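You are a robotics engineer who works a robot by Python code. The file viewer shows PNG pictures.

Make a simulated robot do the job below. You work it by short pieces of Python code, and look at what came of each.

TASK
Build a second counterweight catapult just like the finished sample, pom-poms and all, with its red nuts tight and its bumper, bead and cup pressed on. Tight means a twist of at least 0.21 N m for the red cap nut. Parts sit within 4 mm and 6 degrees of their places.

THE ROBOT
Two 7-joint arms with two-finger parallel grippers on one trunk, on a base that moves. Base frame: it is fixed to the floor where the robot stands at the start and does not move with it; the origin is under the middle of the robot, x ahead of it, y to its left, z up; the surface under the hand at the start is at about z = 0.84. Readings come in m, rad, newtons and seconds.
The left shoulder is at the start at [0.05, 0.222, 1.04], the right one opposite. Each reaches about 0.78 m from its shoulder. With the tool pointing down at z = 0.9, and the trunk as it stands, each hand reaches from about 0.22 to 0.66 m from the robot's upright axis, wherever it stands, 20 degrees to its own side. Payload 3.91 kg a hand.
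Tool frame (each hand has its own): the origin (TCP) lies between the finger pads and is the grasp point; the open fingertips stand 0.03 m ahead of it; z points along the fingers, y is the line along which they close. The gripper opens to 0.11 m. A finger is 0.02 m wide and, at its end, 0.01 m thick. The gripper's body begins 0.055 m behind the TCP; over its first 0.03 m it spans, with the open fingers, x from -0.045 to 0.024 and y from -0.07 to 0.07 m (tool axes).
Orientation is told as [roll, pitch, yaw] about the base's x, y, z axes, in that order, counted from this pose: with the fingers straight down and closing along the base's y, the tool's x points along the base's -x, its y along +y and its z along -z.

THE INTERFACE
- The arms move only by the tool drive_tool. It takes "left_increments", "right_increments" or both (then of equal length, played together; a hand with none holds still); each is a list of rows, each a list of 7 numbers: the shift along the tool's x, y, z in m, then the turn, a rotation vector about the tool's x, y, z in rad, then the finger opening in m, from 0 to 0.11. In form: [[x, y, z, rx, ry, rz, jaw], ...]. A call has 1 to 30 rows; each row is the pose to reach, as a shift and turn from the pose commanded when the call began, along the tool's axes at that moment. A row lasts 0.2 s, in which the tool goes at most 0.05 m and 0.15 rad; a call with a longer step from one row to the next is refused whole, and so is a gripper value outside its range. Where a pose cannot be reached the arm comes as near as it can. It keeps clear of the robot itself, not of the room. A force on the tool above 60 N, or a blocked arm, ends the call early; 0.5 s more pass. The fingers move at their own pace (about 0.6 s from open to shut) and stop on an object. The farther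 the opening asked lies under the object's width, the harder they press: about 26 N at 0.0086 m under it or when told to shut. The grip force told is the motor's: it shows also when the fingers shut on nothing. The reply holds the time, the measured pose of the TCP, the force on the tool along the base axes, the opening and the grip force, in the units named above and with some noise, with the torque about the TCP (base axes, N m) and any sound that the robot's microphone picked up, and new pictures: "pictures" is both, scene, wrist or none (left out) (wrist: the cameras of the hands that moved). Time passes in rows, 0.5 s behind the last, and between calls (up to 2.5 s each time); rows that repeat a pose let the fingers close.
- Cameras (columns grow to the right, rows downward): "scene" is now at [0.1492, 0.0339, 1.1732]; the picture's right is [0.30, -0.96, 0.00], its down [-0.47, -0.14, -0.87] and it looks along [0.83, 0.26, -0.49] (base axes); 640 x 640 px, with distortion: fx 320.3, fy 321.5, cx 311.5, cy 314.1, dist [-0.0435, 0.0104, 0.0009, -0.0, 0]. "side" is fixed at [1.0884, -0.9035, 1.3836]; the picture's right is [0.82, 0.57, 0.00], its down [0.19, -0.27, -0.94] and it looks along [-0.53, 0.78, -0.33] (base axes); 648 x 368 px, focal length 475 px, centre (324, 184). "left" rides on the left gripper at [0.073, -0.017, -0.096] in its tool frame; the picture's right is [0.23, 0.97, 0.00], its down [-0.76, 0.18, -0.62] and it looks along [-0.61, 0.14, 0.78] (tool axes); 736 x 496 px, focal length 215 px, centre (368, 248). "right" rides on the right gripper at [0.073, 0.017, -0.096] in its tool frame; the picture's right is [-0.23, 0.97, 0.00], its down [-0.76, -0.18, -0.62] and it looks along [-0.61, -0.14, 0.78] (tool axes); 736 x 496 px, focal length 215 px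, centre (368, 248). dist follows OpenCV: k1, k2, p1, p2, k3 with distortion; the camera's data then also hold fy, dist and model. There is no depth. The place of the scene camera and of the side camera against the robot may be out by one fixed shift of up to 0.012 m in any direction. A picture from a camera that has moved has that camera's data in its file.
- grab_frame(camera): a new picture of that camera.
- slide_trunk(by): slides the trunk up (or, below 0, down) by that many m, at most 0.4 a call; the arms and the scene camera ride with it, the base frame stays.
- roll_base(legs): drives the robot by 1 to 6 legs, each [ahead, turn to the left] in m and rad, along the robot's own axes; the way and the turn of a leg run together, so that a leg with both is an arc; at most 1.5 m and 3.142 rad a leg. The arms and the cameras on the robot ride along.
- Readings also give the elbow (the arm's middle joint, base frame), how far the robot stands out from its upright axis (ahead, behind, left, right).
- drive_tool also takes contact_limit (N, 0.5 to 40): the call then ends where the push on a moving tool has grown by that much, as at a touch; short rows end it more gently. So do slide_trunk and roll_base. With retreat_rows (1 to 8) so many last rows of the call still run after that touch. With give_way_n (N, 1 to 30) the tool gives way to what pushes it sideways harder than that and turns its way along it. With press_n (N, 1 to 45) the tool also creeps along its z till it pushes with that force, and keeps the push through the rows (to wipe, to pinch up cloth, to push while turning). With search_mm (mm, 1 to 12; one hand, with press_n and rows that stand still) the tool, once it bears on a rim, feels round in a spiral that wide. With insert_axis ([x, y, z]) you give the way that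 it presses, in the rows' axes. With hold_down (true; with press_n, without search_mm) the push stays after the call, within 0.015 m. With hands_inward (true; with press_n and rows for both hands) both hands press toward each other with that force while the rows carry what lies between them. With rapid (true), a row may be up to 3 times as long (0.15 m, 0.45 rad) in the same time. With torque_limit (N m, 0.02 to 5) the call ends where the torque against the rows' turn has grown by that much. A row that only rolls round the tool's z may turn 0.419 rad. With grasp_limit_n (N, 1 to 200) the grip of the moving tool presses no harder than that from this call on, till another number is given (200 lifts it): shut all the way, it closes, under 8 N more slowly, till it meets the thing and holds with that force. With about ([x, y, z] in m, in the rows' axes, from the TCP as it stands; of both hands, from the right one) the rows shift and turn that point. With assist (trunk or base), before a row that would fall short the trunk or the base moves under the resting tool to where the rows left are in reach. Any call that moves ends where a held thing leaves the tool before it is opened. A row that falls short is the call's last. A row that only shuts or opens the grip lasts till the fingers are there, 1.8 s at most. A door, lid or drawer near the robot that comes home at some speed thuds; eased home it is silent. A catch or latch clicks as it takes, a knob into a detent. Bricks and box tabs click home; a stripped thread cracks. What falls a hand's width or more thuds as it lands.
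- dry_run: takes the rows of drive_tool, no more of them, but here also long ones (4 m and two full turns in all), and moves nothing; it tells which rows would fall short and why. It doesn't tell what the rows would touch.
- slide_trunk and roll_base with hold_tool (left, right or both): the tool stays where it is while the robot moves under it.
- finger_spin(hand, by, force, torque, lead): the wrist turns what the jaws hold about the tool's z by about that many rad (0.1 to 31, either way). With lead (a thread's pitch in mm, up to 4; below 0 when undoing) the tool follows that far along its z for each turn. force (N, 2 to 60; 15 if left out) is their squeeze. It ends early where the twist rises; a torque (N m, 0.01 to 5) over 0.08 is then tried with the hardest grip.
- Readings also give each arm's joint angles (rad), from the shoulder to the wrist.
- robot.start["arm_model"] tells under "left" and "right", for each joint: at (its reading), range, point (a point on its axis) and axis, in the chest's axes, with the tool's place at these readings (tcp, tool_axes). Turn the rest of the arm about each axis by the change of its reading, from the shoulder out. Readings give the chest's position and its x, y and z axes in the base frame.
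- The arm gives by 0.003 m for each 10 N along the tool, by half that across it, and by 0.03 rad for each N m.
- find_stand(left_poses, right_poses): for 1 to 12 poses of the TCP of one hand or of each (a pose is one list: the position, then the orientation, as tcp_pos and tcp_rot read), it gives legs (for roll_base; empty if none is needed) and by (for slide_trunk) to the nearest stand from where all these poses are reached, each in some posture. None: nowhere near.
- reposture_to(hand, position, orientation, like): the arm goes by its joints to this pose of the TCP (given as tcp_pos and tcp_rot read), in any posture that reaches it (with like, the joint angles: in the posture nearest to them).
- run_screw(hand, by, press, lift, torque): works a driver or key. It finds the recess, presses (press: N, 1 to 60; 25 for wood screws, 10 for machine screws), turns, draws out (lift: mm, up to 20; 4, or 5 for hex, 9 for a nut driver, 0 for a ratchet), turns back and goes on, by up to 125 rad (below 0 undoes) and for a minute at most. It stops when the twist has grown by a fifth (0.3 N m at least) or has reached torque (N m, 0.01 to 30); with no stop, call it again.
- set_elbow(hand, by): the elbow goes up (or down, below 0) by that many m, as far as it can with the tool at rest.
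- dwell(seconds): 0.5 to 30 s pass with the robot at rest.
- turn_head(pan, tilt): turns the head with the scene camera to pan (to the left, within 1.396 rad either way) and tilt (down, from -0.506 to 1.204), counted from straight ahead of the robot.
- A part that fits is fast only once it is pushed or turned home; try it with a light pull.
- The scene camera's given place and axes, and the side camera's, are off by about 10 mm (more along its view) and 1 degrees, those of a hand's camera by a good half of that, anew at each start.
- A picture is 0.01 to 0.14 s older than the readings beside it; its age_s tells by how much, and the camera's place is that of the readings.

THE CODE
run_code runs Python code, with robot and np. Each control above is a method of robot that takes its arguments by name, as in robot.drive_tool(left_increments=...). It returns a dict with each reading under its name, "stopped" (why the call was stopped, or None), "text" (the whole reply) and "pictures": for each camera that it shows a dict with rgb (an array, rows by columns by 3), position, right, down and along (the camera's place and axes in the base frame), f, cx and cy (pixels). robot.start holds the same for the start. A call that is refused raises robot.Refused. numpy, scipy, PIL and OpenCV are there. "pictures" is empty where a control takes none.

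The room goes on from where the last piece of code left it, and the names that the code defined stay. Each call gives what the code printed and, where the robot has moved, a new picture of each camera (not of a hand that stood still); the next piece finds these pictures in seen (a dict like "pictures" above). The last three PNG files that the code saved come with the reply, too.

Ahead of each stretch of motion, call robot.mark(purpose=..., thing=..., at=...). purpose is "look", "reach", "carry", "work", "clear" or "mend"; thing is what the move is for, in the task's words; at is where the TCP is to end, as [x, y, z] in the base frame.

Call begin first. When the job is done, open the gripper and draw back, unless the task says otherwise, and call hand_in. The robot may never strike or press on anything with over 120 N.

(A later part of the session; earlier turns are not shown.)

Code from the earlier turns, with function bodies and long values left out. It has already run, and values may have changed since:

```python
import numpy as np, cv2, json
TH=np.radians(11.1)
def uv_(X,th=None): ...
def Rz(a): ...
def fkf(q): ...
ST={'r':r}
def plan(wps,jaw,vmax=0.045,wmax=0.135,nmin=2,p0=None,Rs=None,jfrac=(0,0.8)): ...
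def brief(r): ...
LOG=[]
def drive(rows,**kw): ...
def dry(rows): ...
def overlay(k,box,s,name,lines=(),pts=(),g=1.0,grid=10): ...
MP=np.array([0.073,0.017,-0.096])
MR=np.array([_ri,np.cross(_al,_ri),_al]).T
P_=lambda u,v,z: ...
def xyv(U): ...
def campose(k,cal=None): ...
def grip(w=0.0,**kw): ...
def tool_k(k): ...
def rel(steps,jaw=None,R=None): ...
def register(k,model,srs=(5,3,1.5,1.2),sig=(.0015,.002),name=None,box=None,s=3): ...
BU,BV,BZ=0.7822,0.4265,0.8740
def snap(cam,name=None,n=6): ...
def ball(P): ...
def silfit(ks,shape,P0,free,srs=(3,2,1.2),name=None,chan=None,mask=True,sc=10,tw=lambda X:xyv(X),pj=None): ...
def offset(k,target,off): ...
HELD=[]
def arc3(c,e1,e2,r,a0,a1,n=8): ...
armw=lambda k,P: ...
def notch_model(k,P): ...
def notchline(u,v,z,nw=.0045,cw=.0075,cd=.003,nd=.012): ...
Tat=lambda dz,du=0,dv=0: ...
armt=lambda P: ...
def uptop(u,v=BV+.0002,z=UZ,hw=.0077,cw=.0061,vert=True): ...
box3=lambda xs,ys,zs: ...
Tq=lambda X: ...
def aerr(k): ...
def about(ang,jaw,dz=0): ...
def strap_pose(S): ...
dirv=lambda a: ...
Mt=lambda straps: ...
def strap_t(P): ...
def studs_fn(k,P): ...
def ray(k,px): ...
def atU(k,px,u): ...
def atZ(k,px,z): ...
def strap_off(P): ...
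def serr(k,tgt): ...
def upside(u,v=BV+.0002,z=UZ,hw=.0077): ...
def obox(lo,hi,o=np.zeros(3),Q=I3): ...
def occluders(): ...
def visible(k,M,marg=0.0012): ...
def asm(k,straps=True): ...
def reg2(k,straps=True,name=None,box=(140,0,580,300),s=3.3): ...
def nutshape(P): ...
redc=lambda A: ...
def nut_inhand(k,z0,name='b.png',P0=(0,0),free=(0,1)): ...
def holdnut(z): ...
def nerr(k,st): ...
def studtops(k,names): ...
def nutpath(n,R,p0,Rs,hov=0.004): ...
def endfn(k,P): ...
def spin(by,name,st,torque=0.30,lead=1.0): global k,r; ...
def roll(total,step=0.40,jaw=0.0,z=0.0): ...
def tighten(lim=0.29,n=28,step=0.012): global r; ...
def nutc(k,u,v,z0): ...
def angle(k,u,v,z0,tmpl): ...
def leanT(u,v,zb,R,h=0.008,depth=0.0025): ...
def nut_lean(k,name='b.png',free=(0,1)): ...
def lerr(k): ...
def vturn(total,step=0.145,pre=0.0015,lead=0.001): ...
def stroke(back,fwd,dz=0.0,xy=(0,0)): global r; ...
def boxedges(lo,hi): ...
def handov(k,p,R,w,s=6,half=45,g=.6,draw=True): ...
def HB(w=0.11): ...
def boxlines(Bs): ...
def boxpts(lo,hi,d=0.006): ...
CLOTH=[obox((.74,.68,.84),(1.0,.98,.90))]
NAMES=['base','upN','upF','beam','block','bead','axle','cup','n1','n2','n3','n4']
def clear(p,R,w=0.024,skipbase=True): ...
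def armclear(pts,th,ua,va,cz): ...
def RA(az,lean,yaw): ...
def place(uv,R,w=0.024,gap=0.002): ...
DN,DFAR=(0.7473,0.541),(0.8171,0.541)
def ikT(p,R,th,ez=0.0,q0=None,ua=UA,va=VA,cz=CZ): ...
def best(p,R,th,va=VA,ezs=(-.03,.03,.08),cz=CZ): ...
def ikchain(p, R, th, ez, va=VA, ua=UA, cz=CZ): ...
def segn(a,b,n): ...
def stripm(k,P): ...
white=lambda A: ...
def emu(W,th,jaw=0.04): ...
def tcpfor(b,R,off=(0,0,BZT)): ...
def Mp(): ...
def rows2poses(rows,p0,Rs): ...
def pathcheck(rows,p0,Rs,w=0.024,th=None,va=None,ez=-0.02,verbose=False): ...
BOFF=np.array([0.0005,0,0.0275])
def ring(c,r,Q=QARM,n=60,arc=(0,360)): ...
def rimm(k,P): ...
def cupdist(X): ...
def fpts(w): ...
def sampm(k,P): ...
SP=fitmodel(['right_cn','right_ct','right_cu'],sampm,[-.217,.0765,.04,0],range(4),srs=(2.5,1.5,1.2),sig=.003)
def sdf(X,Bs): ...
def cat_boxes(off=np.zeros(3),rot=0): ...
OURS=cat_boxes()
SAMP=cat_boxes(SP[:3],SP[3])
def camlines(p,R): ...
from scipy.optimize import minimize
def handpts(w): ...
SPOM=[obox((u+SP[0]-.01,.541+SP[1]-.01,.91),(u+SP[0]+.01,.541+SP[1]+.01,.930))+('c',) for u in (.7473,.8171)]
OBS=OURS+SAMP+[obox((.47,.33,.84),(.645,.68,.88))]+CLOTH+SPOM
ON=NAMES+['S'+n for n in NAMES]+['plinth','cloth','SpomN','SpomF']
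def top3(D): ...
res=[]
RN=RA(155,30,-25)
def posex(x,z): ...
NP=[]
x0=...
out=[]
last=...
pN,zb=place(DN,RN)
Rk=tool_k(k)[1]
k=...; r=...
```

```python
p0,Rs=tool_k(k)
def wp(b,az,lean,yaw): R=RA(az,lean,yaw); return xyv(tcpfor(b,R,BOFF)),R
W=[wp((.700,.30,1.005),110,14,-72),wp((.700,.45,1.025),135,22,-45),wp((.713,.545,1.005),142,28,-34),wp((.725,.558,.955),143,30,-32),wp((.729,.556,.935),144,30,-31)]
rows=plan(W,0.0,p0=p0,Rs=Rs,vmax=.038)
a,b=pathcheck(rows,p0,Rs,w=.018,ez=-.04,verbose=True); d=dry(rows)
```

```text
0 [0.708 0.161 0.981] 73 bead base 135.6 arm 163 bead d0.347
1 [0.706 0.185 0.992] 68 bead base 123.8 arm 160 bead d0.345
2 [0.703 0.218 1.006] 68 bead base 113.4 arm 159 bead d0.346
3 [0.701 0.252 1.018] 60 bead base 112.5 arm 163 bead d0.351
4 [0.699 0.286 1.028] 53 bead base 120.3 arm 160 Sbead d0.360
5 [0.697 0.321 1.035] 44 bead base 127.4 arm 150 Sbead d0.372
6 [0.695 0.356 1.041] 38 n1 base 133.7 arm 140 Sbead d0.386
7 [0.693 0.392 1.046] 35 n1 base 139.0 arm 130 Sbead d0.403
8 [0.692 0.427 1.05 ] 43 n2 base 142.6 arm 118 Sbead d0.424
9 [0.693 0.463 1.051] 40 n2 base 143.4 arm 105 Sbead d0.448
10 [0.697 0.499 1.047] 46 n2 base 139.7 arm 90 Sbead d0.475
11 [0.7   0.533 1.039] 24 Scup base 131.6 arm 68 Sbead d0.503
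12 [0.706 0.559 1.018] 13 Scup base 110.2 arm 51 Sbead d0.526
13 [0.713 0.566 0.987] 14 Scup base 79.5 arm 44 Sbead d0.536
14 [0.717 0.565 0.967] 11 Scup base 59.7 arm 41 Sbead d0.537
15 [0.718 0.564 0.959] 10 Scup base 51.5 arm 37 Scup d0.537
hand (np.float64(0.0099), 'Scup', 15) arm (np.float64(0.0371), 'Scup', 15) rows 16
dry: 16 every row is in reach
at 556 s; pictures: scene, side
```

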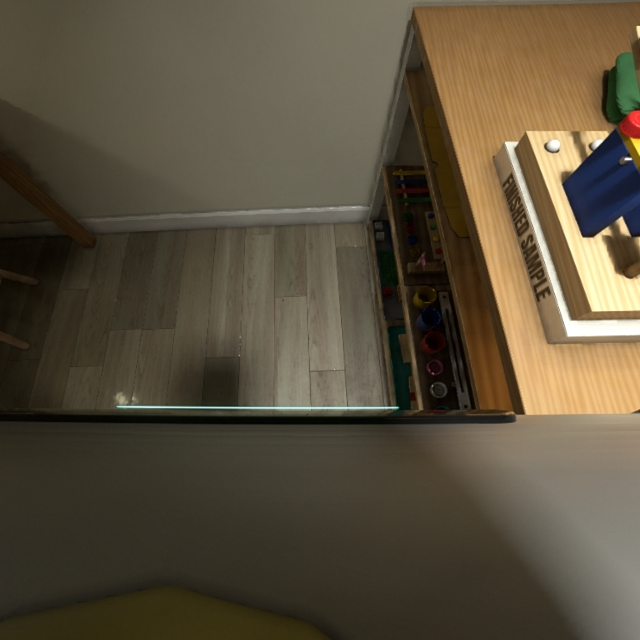

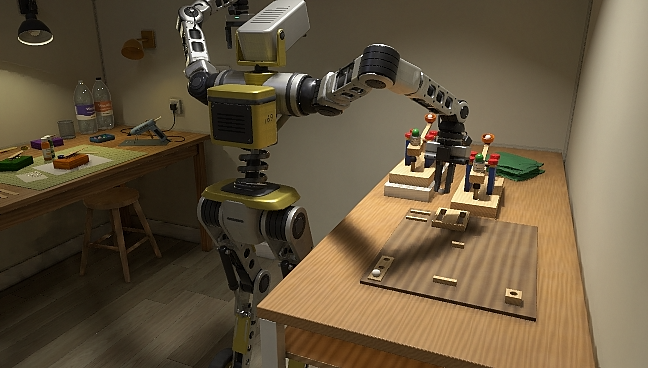

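```python
x,y,h=ST['r']['robot x, y, heading']; a_=uv_([x,y,0]); th_=h-TH
SH=np.array([a_[0]+.2276*np.cos(th_-np.radians(77.3)),a_[1]+.2276*np.sin(th_-np.radians(77.3)),1.184])
def reach(p,R): return np.linalg.norm(p-.19*(Rz(-TH)@R)[:,2]-SH)
print(reach(*rows2poses(rows,p0,Rs)[-1]))
def posex(x,z): R=RA(*x[2:]); return tcpfor([DN[0]+x[0]*1e-3,DN[1]+x[1]*1e-3,z],R,BOFF),R
# final pose: closing axis nearly level
res=[]
for az in range(130,156,5):
    for lean in (30,32,34,36,38):
        for dy in (0,6,12):
            yaw=az-180+dy; R=RA(az,lean,yaw); p,zb=place(DN,R); D,fb=clear(p,R); res.append((D.min(),az,lean,yaw,top3(D),round(zb,4),round(reach(p,R),3)))
res.sort(key=lambda r:-r[0])
for r_ in res[:14]: print(r_[1:])
x0=np.array([0,0,145,32,-30.]); NP=[]
for z in (.90,.925,.955,.99,1.02):
    def f(x):
        p,R=posex(x,z); return -min(clear(p,R,.018)[0].min(),.034)*1e3+.003*((x-x0)**2*[1,1,1,2,1]).sum()+max(0,reach(p,R)-.556)*2e3
    so=minimize(f,x0,method='Nelder-Mead',options=dict(maxfev=300,initial_simplex=np.vstack([x0,x0+np.diag([-5,4,-5,-3,-5])]))); x0=so.x
    p,R=posex(x0,z); NP.append((z,x0.copy())); print(z,np.round(x0,1),np.round(p,3),top3(clear(p,R,.018)[0]),round(reach(p,R),3))
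```

```text
0.5369188551512902
(130, 38, -50, [('Scup', 22), ('cup', 24), ('beam', 25), ('Sbase', 26)], np.float64(0.8857), np.float64(0.578))
(130, 36, -50, [('cup', 21), ('beam', 21), ('Scup', 25), ('Sbase', 29)], np.float64(0.8855), np.float64(0.575))
(130, 36, -44, [('cup', 21), ('beam', 21), ('Sbase', 23), ('Scup', 25)], np.float64(0.8868), np.float64(0.575))
(135, 34, -33, [('beam', 20), ('cup', 20), ('Scup', 21), ('Sbase', 22)], np.float64(0.8878), np.float64(0.562))
(130, 36, -38, [('beam', 20), ('Sbase', 21), ('cup', 22), ('Scup', 26)], np.float64(0.8881), np.float64(0.575))
(135, 34, -39, [('cup', 19), ('Scup', 20), ('beam', 21), ('Sbase', 23)], np.float64(0.8866), np.float64(0.562))
(135, 34, -45, [('cup', 19), ('Scup', 20), ('beam', 22), ('Sbase', 25)], np.float64(0.8853), np.float64(0.563))
(130, 38, -44, [('Sbase', 19), ('Scup', 22), ('beam', 23), ('cup', 24)], np.float64(0.8871), np.float64(0.578))
(150, 30, -18, [('cup', 19), ('Scup', 19), ('SpomF', 21), ('beam', 21)], np.float64(0.8871), np.float64(0.53))
(140, 32, -28, [('cup', 19), ('beam', 19), ('Scup', 19), ('SpomF', 21)], np.float64(0.8874), np.float64(0.55))
(155, 30, -13, [('Scup', 19), ('cup', 20), ('SpomF', 21), ('Sn4', 22)], np.float64(0.8871), np.float64(0.521))
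(155, 30, -19, [('Scup', 18), ('SpomF', 20), ('cup', 20), ('Sn4', 22)], np.float64(0.886), np.float64(0.521))
(150, 30, -24, [('cup', 18), ('Scup', 18), ('SpomF', 19), ('beam', 21)], np.float64(0.886), np.float64(0.53))
(140, 32, -34, [('cup', 18), ('Scup', 18), ('beam', 20), ('Sbase', 24)], np.float64(0.8863), np.float64(0.551))
0.9 [-17.7  -8.7 132.8  30.9 -18. ] [0.72  0.543 0.924] [('Sn4', 22), ('cup', 22), ('Scup', 22), ('Sbeam', 22)] 0.544
0.925 [-20.4  -7.9 133.9  25.7 -14.6] [0.719 0.542 0.95 ] [('Scup', 16), ('cup', 16), ('Sbeam', 20), ('beam', 30)] 0.532
0.955 [-21.7 -19.7 149.1  16.5 -17.7] [0.719 0.525 0.982] [('cup', 27), ('Scup', 27), ('Sn4', 27), ('n2', 29)] 0.496
0.99 [-32.3 -19.1 148.9  17.1 -14.2] [0.709 0.526 1.016] [('cup', 34), ('Scup', 34), ('n2', 35), ('upN', 40)] 0.49
1.02 [-33.6 -19.6 148.7  17.2 -13.5] [0.707 0.525 1.046] [('cup', 34), ('n2', 49), ('beam', 52), ('Scup', 58)] 0.491
at 556 s; pictures: none, as the robot has not moved
```

```python
REL=[ON.index(n) for n in ('upN','beam','cup','n2','SupF','Sbeam','Scup','Sn4','Sbase','SpomF')]
F_,H_=handpts(.02); HPT=np.vstack([F_,H_])
def fastD(p,R,rel_=None):
    return sdf(HPT@(Rz(-TH)@R).T+p,[OBS[i] for i in (rel_ or REL)]).min(1)*1e3
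def escape(xf,zs,posex,cap=36,rel_=None):
    xs=[np.array(xf,float)]
    for z0,z in zip(zs[:-1],zs[1:]):
        xp=xs[-1]; st=(z-z0)*1e3
        def f(x):
            D=fastD(*posex(x,z),rel_); sm=-2.5*np.log(np.exp(-D/2.5).sum()+np.exp(-cap/2.5))
            return -sm+((x-xp)**2*[1,1,.5,3,.8]).sum()*.35/st
        so=minimize(f,xp,method='BFGS',options=dict(maxiter=12,eps=.2,gtol=.01)); xs.append(so.x)
        p,R=posex(so.x,z); print(z,np.round(so.x,1),np.round(p,3),top3(clear(p,R,.018)[0]),round(reach(p,R),3))
    return xs
ZS=[.886,.895,.905,.92,.935,.95,.97,.99,1.01,1.03]
XS=escape([0,0,152,30,-25],ZS,posex)
```

```text
0.895 [ -5.2   1.2 152.9  29.6 -23.4] [0.73  0.548 0.919] [('cup', 18), ('Scup', 20), ('Sn4', 25), ('beam', 26)] 0.522
0.905 [ -7.9   1.9 153.3  29.8 -22.3] [0.728 0.549 0.929] [('cup', 16), ('Sbeam', 19), ('Sn4', 20), ('Scup', 22)] 0.518
0.92 [ -5.4   0.7 151.4  31.5 -20.7] [0.73  0.548 0.944] [('cup', 17), ('Scup', 17), ('Sbeam', 19), ('Sn4', 21)] 0.52
0.935 [ -4.6   0.4 151.2  30.  -20.8] [0.731 0.548 0.959] [('Scup', 15), ('cup', 15), ('Sbeam', 28), ('Sn4', 29)] 0.518
0.95 [ -5.5  -1.5 153.7  26.4 -23.6] [0.731 0.545 0.975] [('Scup', 22), ('cup', 22), ('beam', 25), ('Sbeam', 28)] 0.511
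0.97 [ -8.8  -3.9 153.2  24.1 -16.6] [0.729 0.542 0.995] [('cup', 18), ('Scup', 19), ('beam', 24), ('Sbeam', 33)] 0.508
0.99 [-27.4  -6.1 153.7  16.8  -5.6] [0.713 0.538 1.016] [('cup', 31), ('Scup', 35), ('beam', 42), ('n2', 44)] 0.499
1.01 [-36.3  -6.1 153.7  16.5  -2.5] [0.705 0.538 1.037] [('cup', 38), ('Scup', 49), ('beam', 53), ('n2', 53)] 0.495
1.03 [-39.   -5.9 153.7  16.2  -1.6] [0.702 0.539 1.057] [('cup', 42), ('beam', 62), ('Scup', 65), ('n2', 66)] 0.495
at 556 s; pictures: none, as the robot has not moved
```

```python
p0,Rs=tool_k(k)
def wx(x,z): p,R=posex(np.array(x,float),z); return xyv(p),R
W=[wp((.700,.29,1.01),120,11,-62),wp((.698,.42,1.04),148,14,-28),wx([-41,-20,153,16,-12],1.03),wx([-32,-9,153,17,-12],.995)]
rows=plan(W,0.0,p0=p0,Rs=Rs,vmax=.038)
a,b=pathcheck(rows,p0,Rs,w=.018,ez=-.04,verbose=True); d=dry(rows)
if a>.028 and b>.03 and 'every row is in reach' in d['text']:
    r=drive(rows)
    k=snap('right','da'); reg2(k,name='a.png',box=(100,0,636,330),s=3); offset(k,[DN[0]-.032,DN[1]-.009,.995],BOFF)
```

```text
0 [0.708 0.159 0.981] 74 bead base 136.7 arm 164 bead d0.346
1 [0.706 0.179 0.991] 72 bead base 126.6 arm 163 bead d0.342
2 [0.704 0.207 1.004] 74 bead base 116.7 arm 165 bead d0.341
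3 [0.702 0.234 1.016] 69 bead base 114.2 arm 168 bead d0.342
4 [0.7   0.262 1.026] 66 bead base 119.4 arm 174 bead d0.346
5 [0.698 0.289 1.036] 54 bead base 128.6 arm 168 Sbead d0.352
6 [0.696 0.316 1.044] 47 bead base 137.1 arm 163 Sbead d0.360
7 [0.695 0.342 1.052] 47 bead base 145.5 arm 160 Sbead d0.368
8 [0.693 0.368 1.06 ] 50 n1 base 153.0 arm 155 Sbead d0.379
9 [0.692 0.397 1.065] 53 n1 base 158.4 arm 148 Sbead d0.394
10 [0.693 0.431 1.067] 56 n2 base 159.9 arm 137 Sbead d0.414
11 [0.695 0.467 1.065] 54 n2 base 158.1 arm 123 Sbead d0.439
12 [0.697 0.502 1.062] 53 cup base 154.1 arm 107 Sbead d0.466
13 [0.702 0.53  1.049] 38 cup base 140.7 arm 90 Sbead d0.488
14 [0.707 0.535 1.03 ] 34 cup base 121.0 arm 86 Sbead d0.493
15 [0.709 0.536 1.021] 33 cup base 112.7 arm 85 Sbead d0.494
hand (np.float64(0.0329), 'cup', 15) arm (np.float64(0.085), 'Sbead', 15) rows 16
dry: 16 every row is in reach
t 560.0 stop None U [0.71   0.5349 1.0245] rpy [ -4.47 -16.39 -11.27] F [-0.9 -0.6  0.4] T [-0.   -0.01 -0.03] w 0.0178 g 4.6
   q [1.19, 1.183, -0.935, 1.29, -2.068, 1.922, -1.436] elb [0.643 0.279 1.148] chest z 1.1825
   >> right joints allow a turn about the tool's z of: [4.363, -1.571]
   >> stops so far: 1
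reg right_da n 280 med px 0.25 inl 0.82 shift [-0.8  0.6 -0.7] [-0.06  0.15 -0.09]
offset mm [-0.1 -1.7  3.7] rpy [ -4.63 -16.26 -11.17]
at 560 s; pictures: scene, right, side, a.png
```

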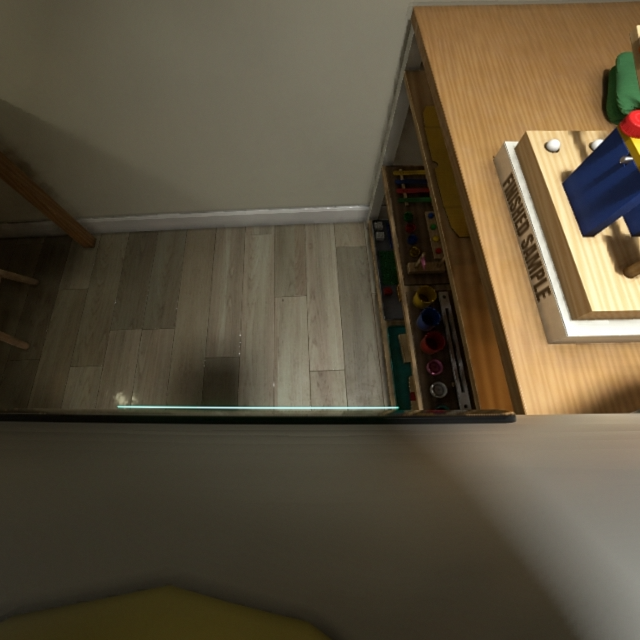

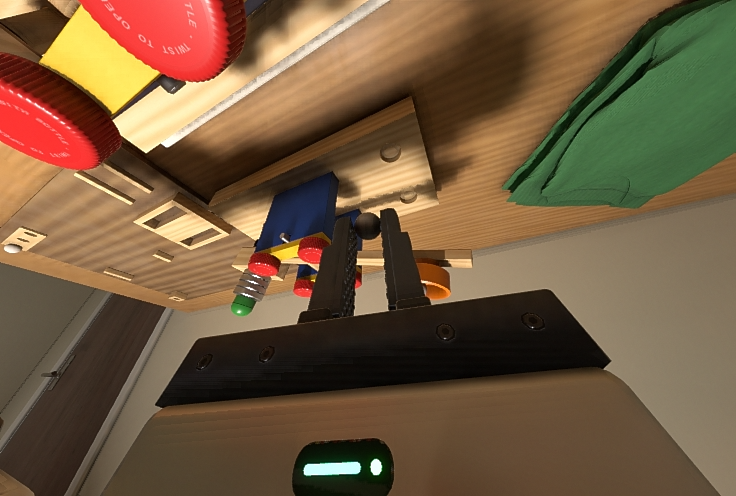

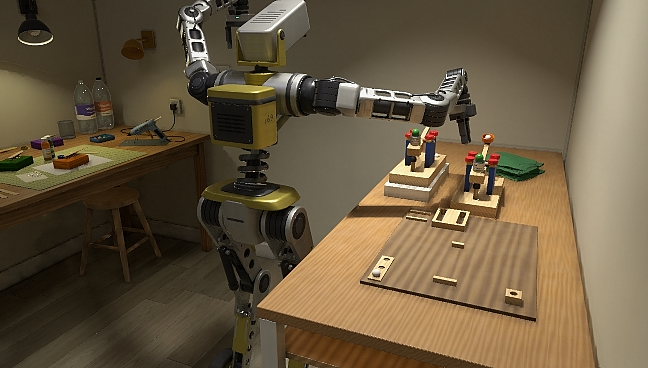

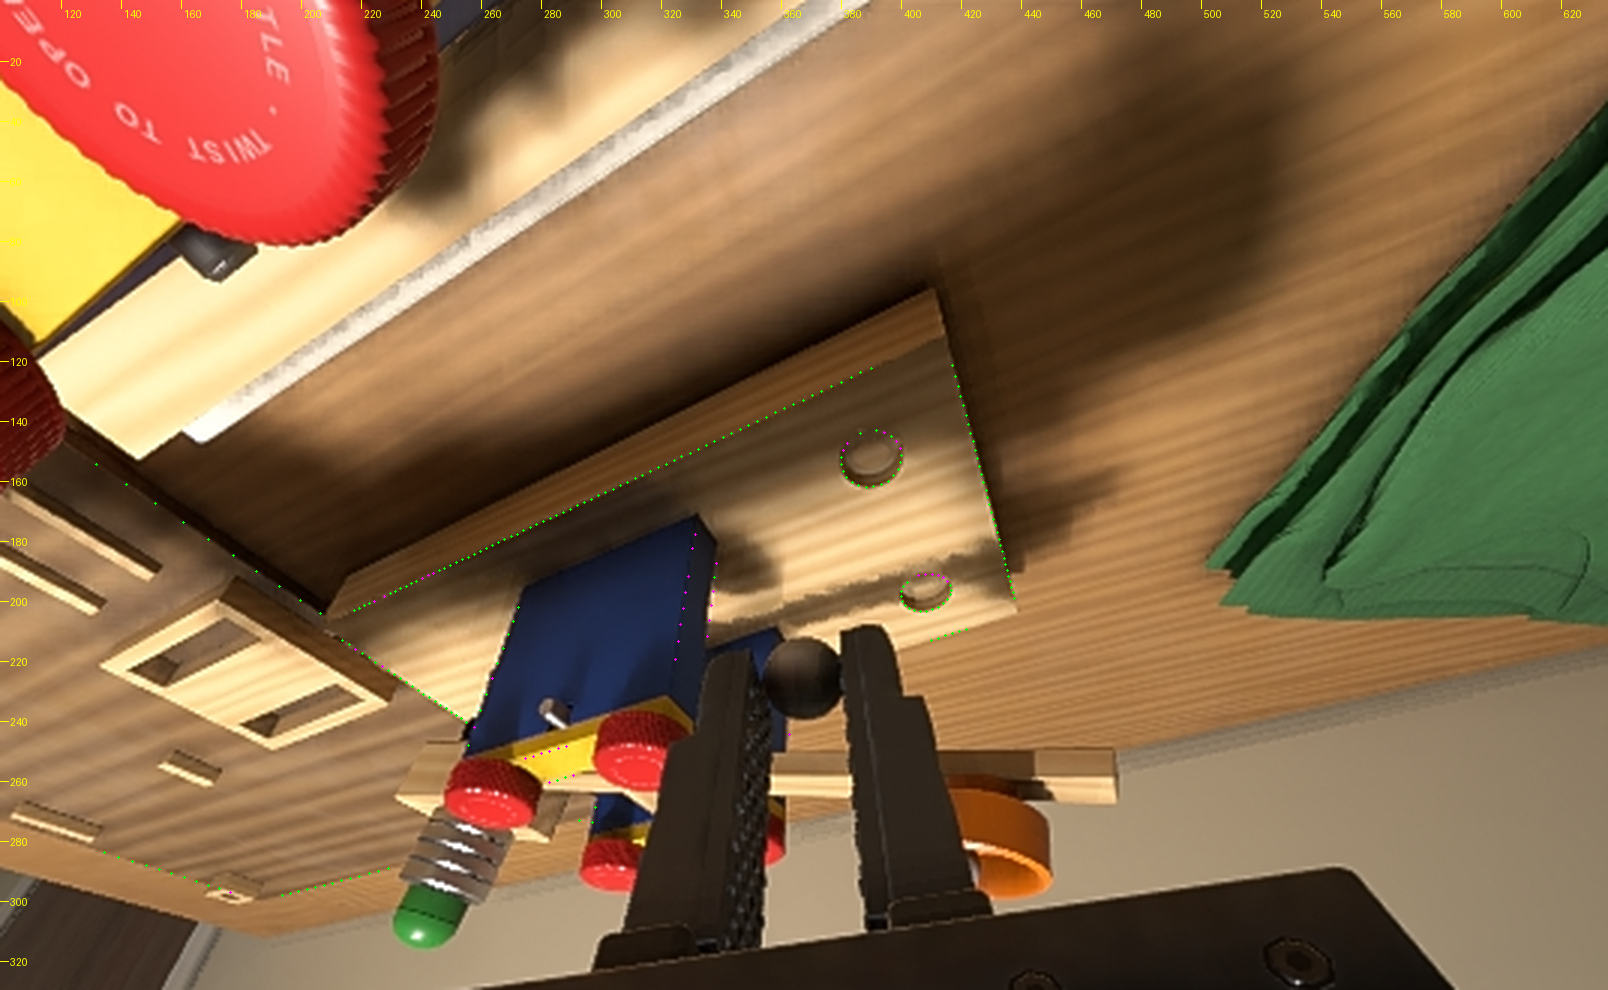

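```python
def cyl(B):
    lo,hi,o,q=B[:4]; c=(lo+hi)/2; return [xyv(ring(o+q@np.array([c[0],c[1],z]),(hi[0]-lo[0])/2,q)[0]) for z in (lo[2],hi[2])]
L=sum([cyl(OBS[ON.index(n)]) for n in ('Sn3','cup','n1','n2')],[])
C_,R_=campose(k)
for l in cyl(OBS[ON.index('Sn4')]):
    ok=((l-C_)@R_)[:,2]>.01; L.append(l[ok])
overlay(k,(0,0,500,330),3.2,'a.png',L+boxlines([OBS[ON.index('beam')]]),g=.8,grid=20)
print(uv_(C_))
p0,Rs=tool_k(k)
WN=[([-17,-4,153,21.5,-18],.970),([-7,-1,153,26.3,-23],.950),([-4.5,.7,152,29.3,-24],.935),([-5,1,152,30.3,-24],.918),([-3.5,1,152,30,-25],.897)]
rows=plan([wx(*w) for w in WN],0.0,p0=p0,Rs=Rs,vmax=.012,wmax=.04)
for p,R in rows2poses(rows,p0,Rs): print(np.round(p,3),top3(clear(p,R,.018)[0]))
pathcheck(rows,p0,Rs,w=.018,ez=-.05); d=dry(rows)
```

```text
[0.6162 0.5775 1.0901]
[0.71  0.535 1.022] [('cup', 31), ('Scup', 36), ('n2', 43), ('beam', 43)]
[0.713 0.537 1.016] [('Scup', 29), ('cup', 29), ('beam', 39), ('n2', 42)]
[0.717 0.539 1.007] [('Scup', 20), ('cup', 25), ('beam', 35), ('n2', 42)]
[0.72  0.541 0.999] [('Scup', 15), ('cup', 23), ('beam', 32), ('Sbeam', 40)]
[0.723 0.542 0.992] [('Scup', 15), ('cup', 23), ('beam', 30), ('Sbeam', 32)]
[0.726 0.543 0.987] [('Scup', 17), ('cup', 22), ('beam', 27), ('Sbeam', 28)]
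[0.729 0.544 0.981] [('Scup', 18), ('cup', 22), ('Sbeam', 26), ('beam', 26)]
[0.73  0.546 0.972] [('Scup', 19), ('cup', 21), ('Sbeam', 27), ('beam', 28)]
[0.731 0.548 0.963] [('cup', 15), ('Scup', 16), ('Sn4', 29), ('Sbeam', 30)]
[0.731 0.548 0.951] [('cup', 14), ('Scup', 16), ('Sn4', 23), ('Sbeam', 25)]
[0.73  0.548 0.94 ] [('cup', 14), ('Scup', 19), ('Sn4', 21), ('Sbeam', 23)]
[0.731 0.548 0.93 ] [('cup', 13), ('Sn4', 21), ('Scup', 23), ('Sbeam', 24)]
[0.732 0.548 0.924] [('cup', 14), ('Scup', 21), ('Sn4', 23), ('beam', 25)]
[0.732 0.548 0.921] [('cup', 16), ('Scup', 21), ('beam', 24), ('Sn4', 25)]
hand (np.float64(0.013), 'cup', 11) arm (np.float64(0.0265), 'Scup', 13) rows 14
dry: 14 every row is in reach
at 560 s; pictures: scene, side, a.png
```

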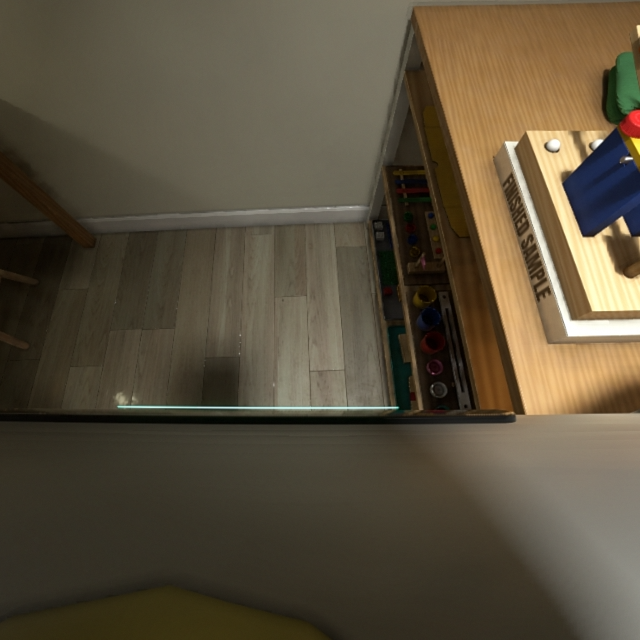

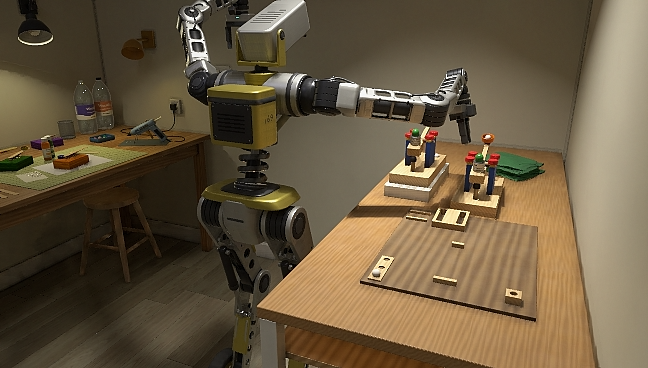

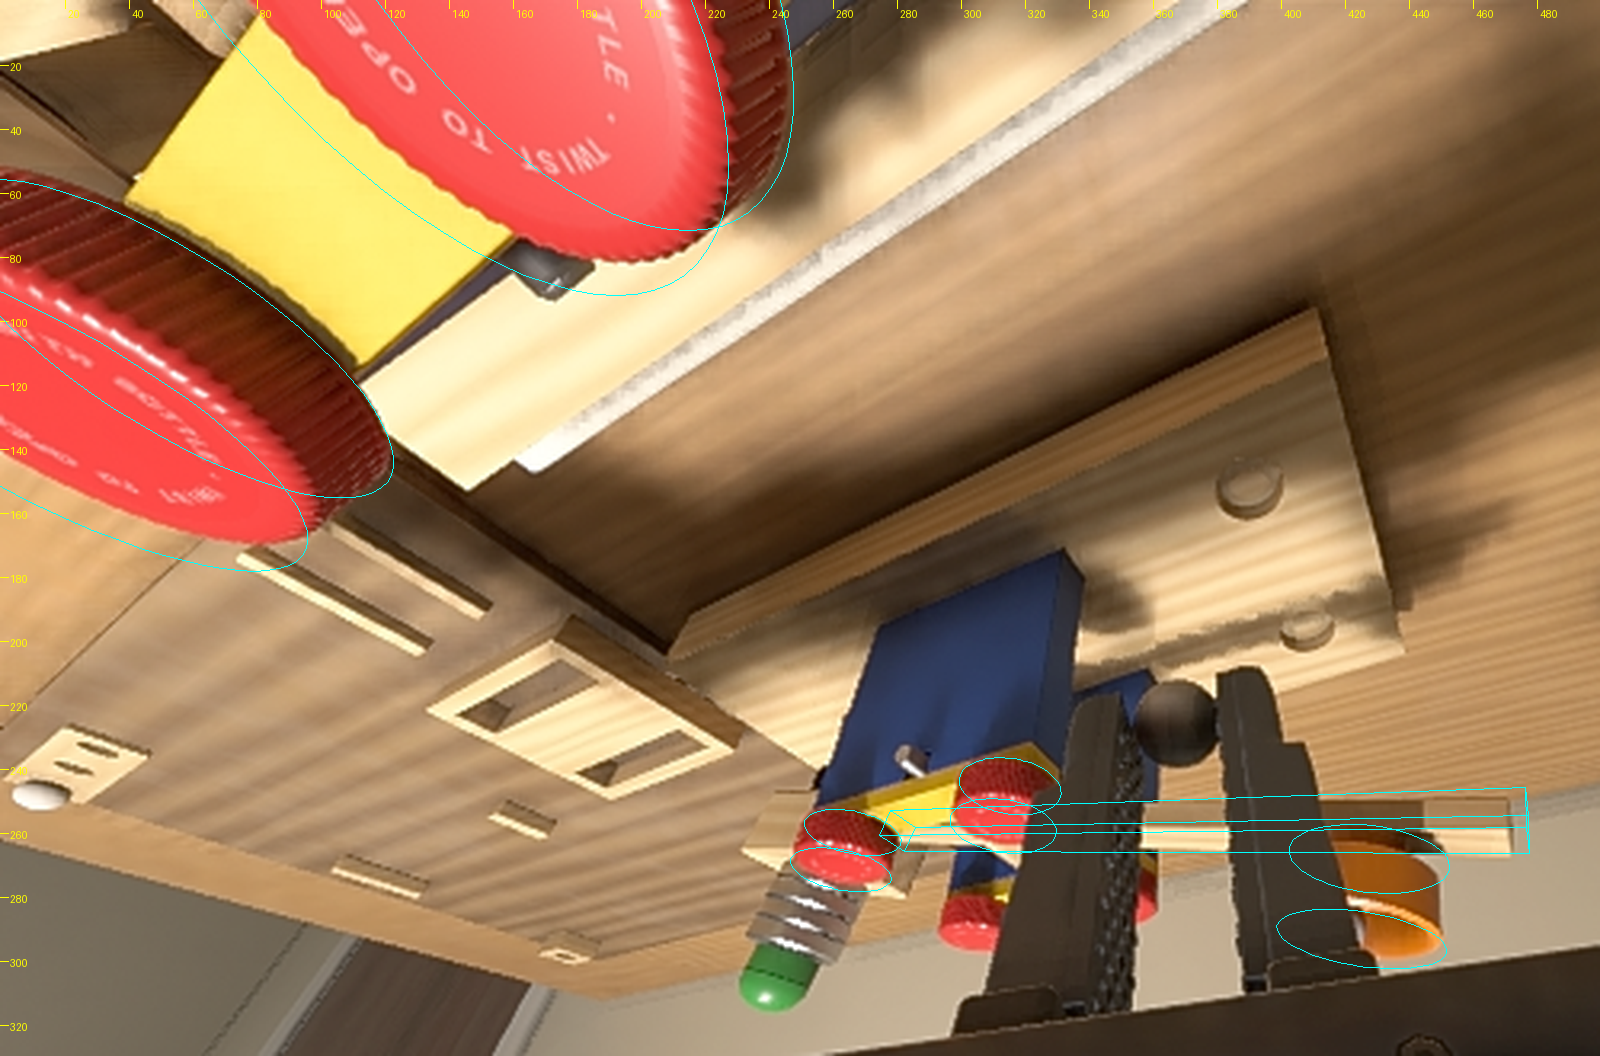

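```python
WN=[([-16,-4,153,20,-18],.970),([-7,-1,153,26,-23],.950),([-5.5,.7,152,29,-24],.935),([-7,1.5,152,30.3,-24],.918),([-4.5,1.5,152,30.3,-25],.897)]
rows=plan([wx(*w) for w in WN],0.0,p0=p0,Rs=Rs,vmax=.012,wmax=.04)
a,b=pathcheck(rows,p0,Rs,w=.018,ez=-.05)
if a>.0135:
    r=drive(rows,contact_limit=3)
    k=snap('right','db'); reg2(k,name='a.png',box=(150,80,550,330),s=4); offset(k,[DN[0],DN[1],.886],BOFF)
    p,R=tool_k(k); D,fb=clear(uv_(p),R,.024); print(top3(D),fb)
```

```text
hand (np.float64(0.0144), 'Scup', 9) arm (np.float64(0.0243), 'Scup', 13) rows 14
t 565.1 stop None U [0.7306 0.5496 0.9211] rpy [ -1.66 -30.19 -24.68] F [-0.   1.   0.7] T [0.03 0.   0.  ] w 0.0178 g 4.8
   q [1.065, 1.025, -1.066, 1.086, -2.3, 1.74, -1.182] elb [0.616 0.309 1.109] chest z 1.1825
   >> right joints allow a turn about the tool's z of: [4.363, -1.92]
   >> stops so far: 1
reg right_db n 222 med px 0.16 inl 0.86 shift [-1.5  0.2 -1.7] [-0.1   0.04  0.05]
offset mm [-6.   1.7 10.6] rpy [ -1.75 -30.28 -24.6 ]
[('Scup', 17), ('cup', 18), ('Sn4', 22), ('Sbeam', 26)] 0.013376299603796382
at 565 s; pictures: scene, right, side, a.png
```

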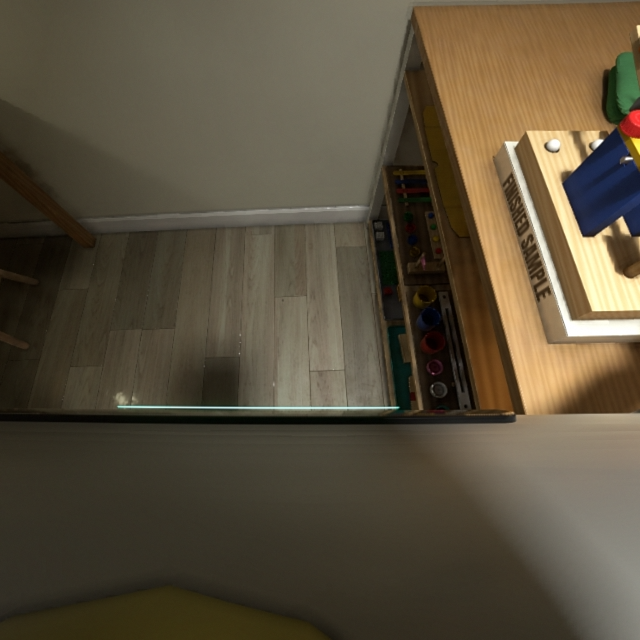

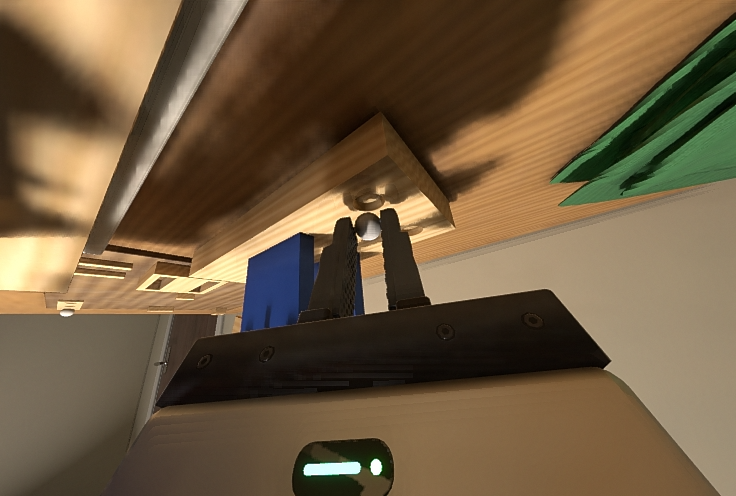

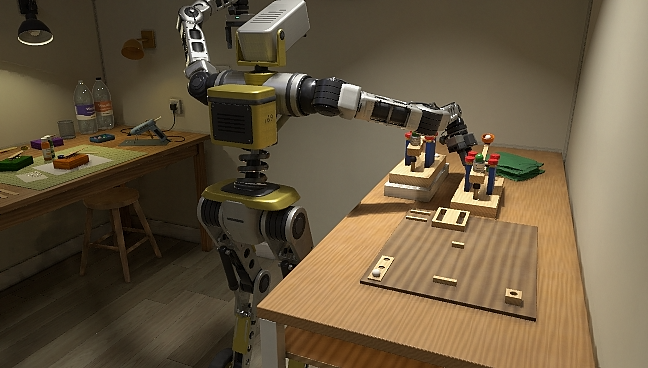

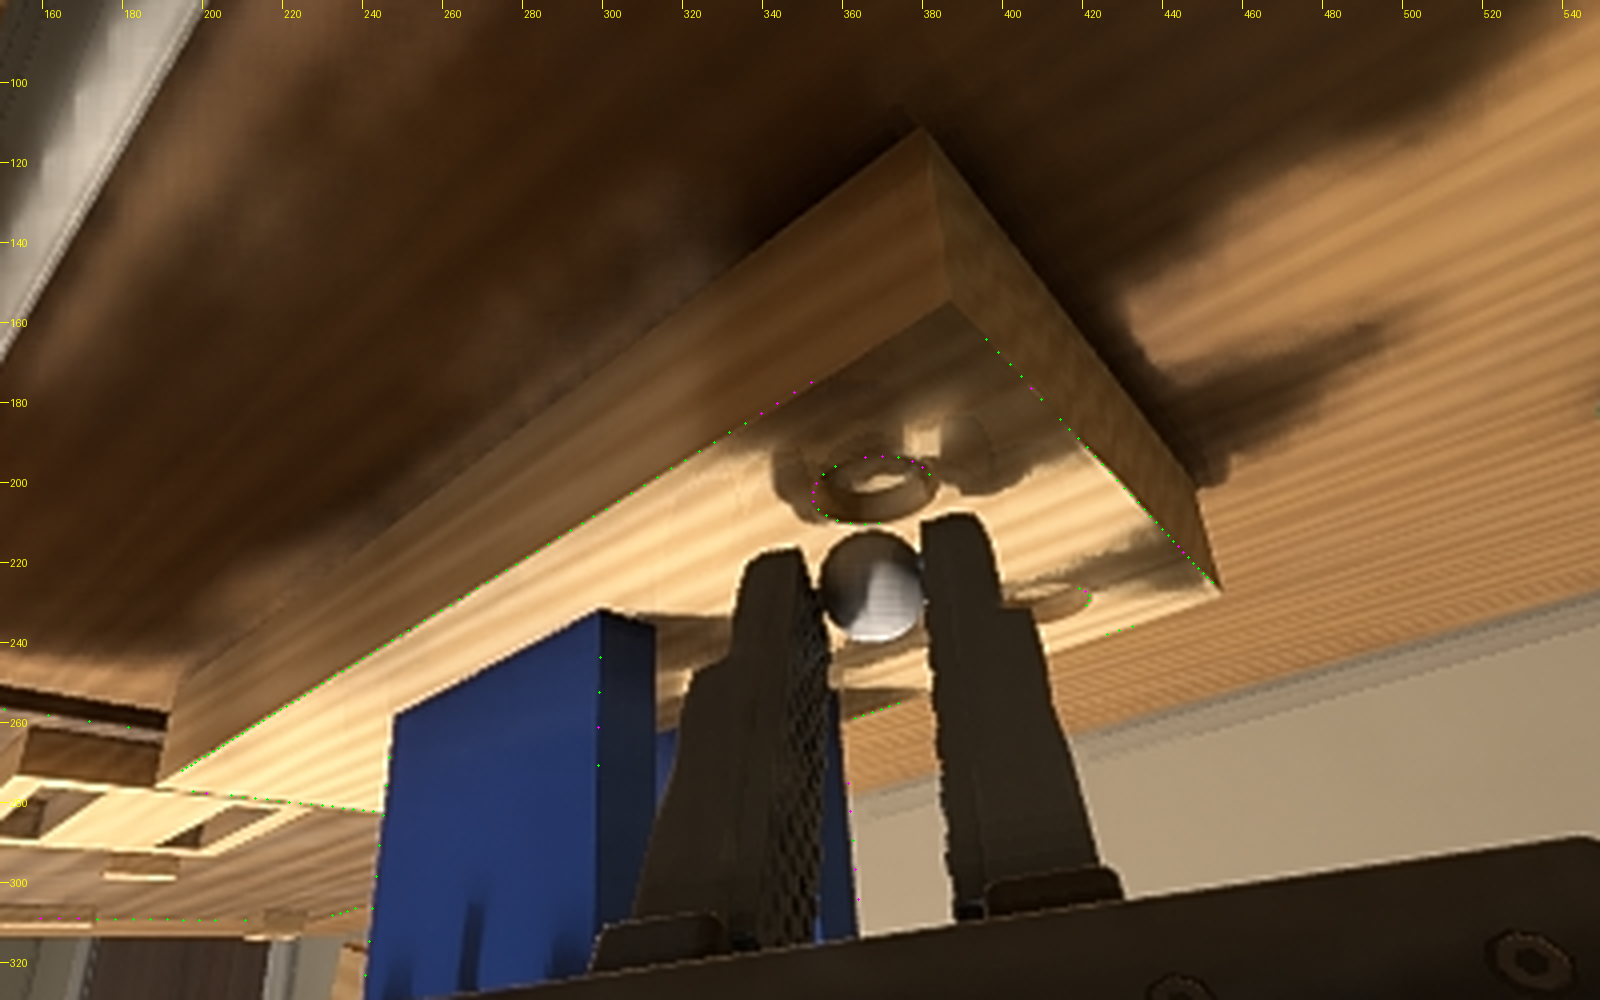

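```python
def armnow(dz=0):
    r=ST['r']; x,y,h=r['robot x, y, heading']; a=uv_([x,y,0]); t,Rt,pts,ax=fkf(np.array(r['right_joint angles']))
    D,X=armclear(pts,h-TH,a[0],a[1],r['chest position'][2]+dz); print('arm',top3(D),np.round(X[3],3),np.round(X[5],3)); return D.min()
if armnow(-.014)>.012:
    Rk=tool_k(k)[1]
    r=drive(rel([(.0025,-.0007,-.003),(.005,-.0014,-.0065),(.006,-.0017,-.0095),(.006,-.0017,-.011),(.006,-.0017,-.0116)],R=Rk),contact_limit=2.5)
    k=snap('right','dc'); reg2(k,name='a.png',box=(290,150,470,280),s=8); offset(k,[DN[0],DN[1],.886],BOFF)
    p,R=tool_k(k); D,fb=clear(uv_(p),R,.024); print(top3(D),fb); armnow()
```

```text
arm [('Sbead', 12), ('Sn4', 14), ('Sn3', 17), ('Scup', 22)] [0.62  0.306 1.095] [0.646 0.593 1.072]
t 566.4 stop None U [0.7375 0.5485 0.9095] rpy [ -1.66 -30.19 -24.56] F [ 0.1 -0.  -0.7] T [0.02 0.01 0.01] w 0.0178 g 3.8
   q [1.049, 1.019, -1.072, 1.049, -2.302, 1.7, -1.196] elb [0.619 0.308 1.106] chest z 1.1825
   >> right joints allow a turn about the tool's z of: [4.363, -1.745]
   >> stops so far: 1
reg right_dc n 198 med px 0.17 inl 0.8 shift [-1.5 -0.7 -1.9] [-0.05  0.01  0.11]
offset mm [ 1.4  0.3 -0.9] rpy [ -1.67 -30.33 -24.47]
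[('Scup', 17), ('cup', 18), ('SpomF', 18), ('beam', 21)] 0.001882207770553035
arm [('Sbead', 18), ('Sn4', 20), ('Sn3', 23), ('Scup', 29)] [0.619 0.306 1.106] [0.654 0.591 1.074]
at 566 s; pictures: scene, right, side, a.png
```

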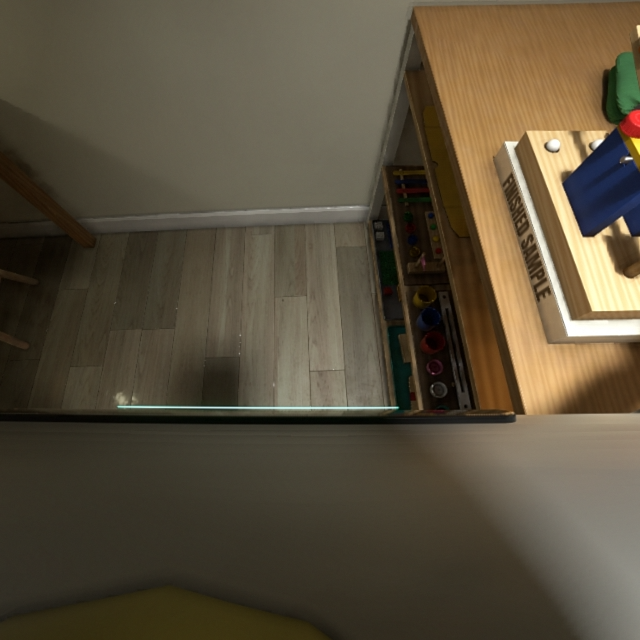

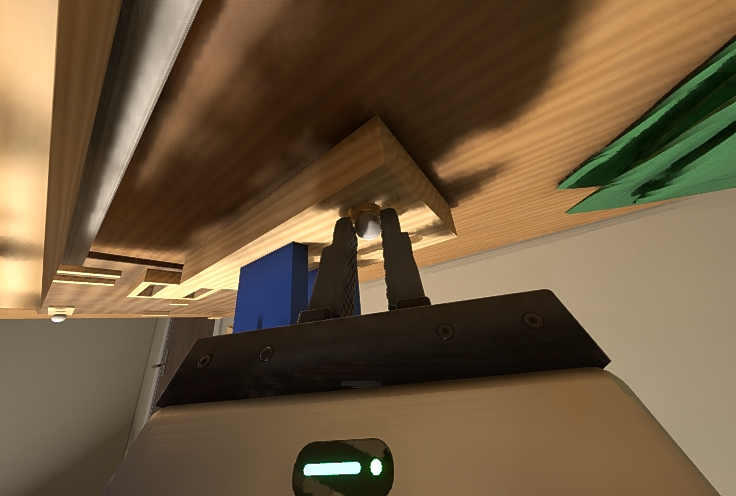

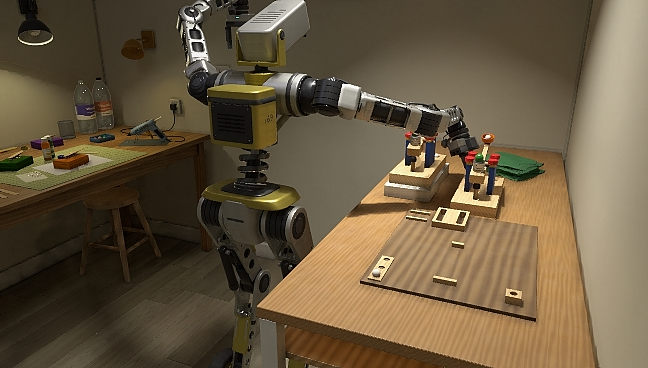

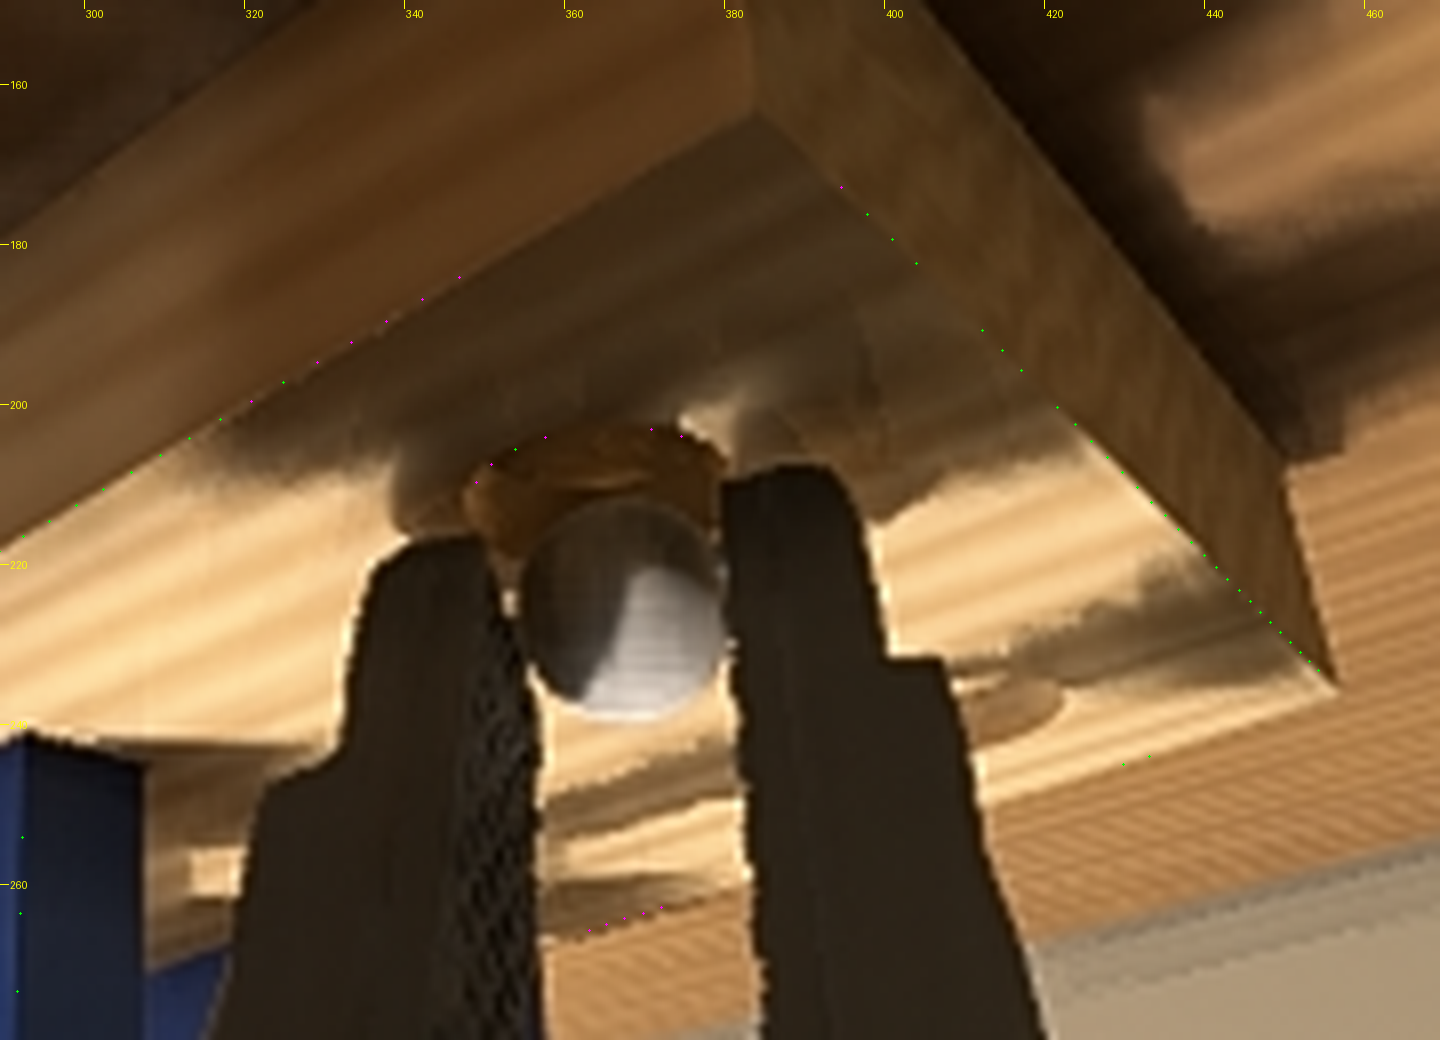

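```python
robot.mark(purpose='clear',thing='pom-pom in the near dimple',at=[float(x) for x in wx([-32,-9,153,17,-12],1.0)[0]])
r=grip(0.026); HELD[:]=[]
k=snap('right','dd'); reg2(k)
overlay(k,(310,160,440,260),10,'a.png',[xyv(ring(np.array([*DN,BZ]),.0114,np.eye(3))[0])],[P_(*DN,.877)],g=.7)
b=silfit([k],ball,[*DN,.877,.0092],[0,1,2],chan=white,mask=False,name='b.png')
```

```text
t 566.7 stop None U [0.7375 0.5484 0.9095] rpy [ -1.66 -30.19 -24.56] F [-0.2  0.1  0.4] T [ 0.01 -0.01 -0.03] w 0.0263 g 0.2
   q [1.049, 1.019, -1.072, 1.049, -2.302, 1.7, -1.196] elb [0.619 0.308 1.106] chest z 1.1825
   >> right joints allow a turn about the tool's z of: [4.363, -1.745]
   >> stops so far: 1
reg right_dd n 213 med px 0.19 inl 0.78 shift [-1.4 -0.8 -2.3] [-0.08  0.07  0.13]
sil [0.7585 0.5315 0.8677 0.0092] med 0.29 n 36
at 567 s; pictures: scene, right, side, a.png, b.png
```

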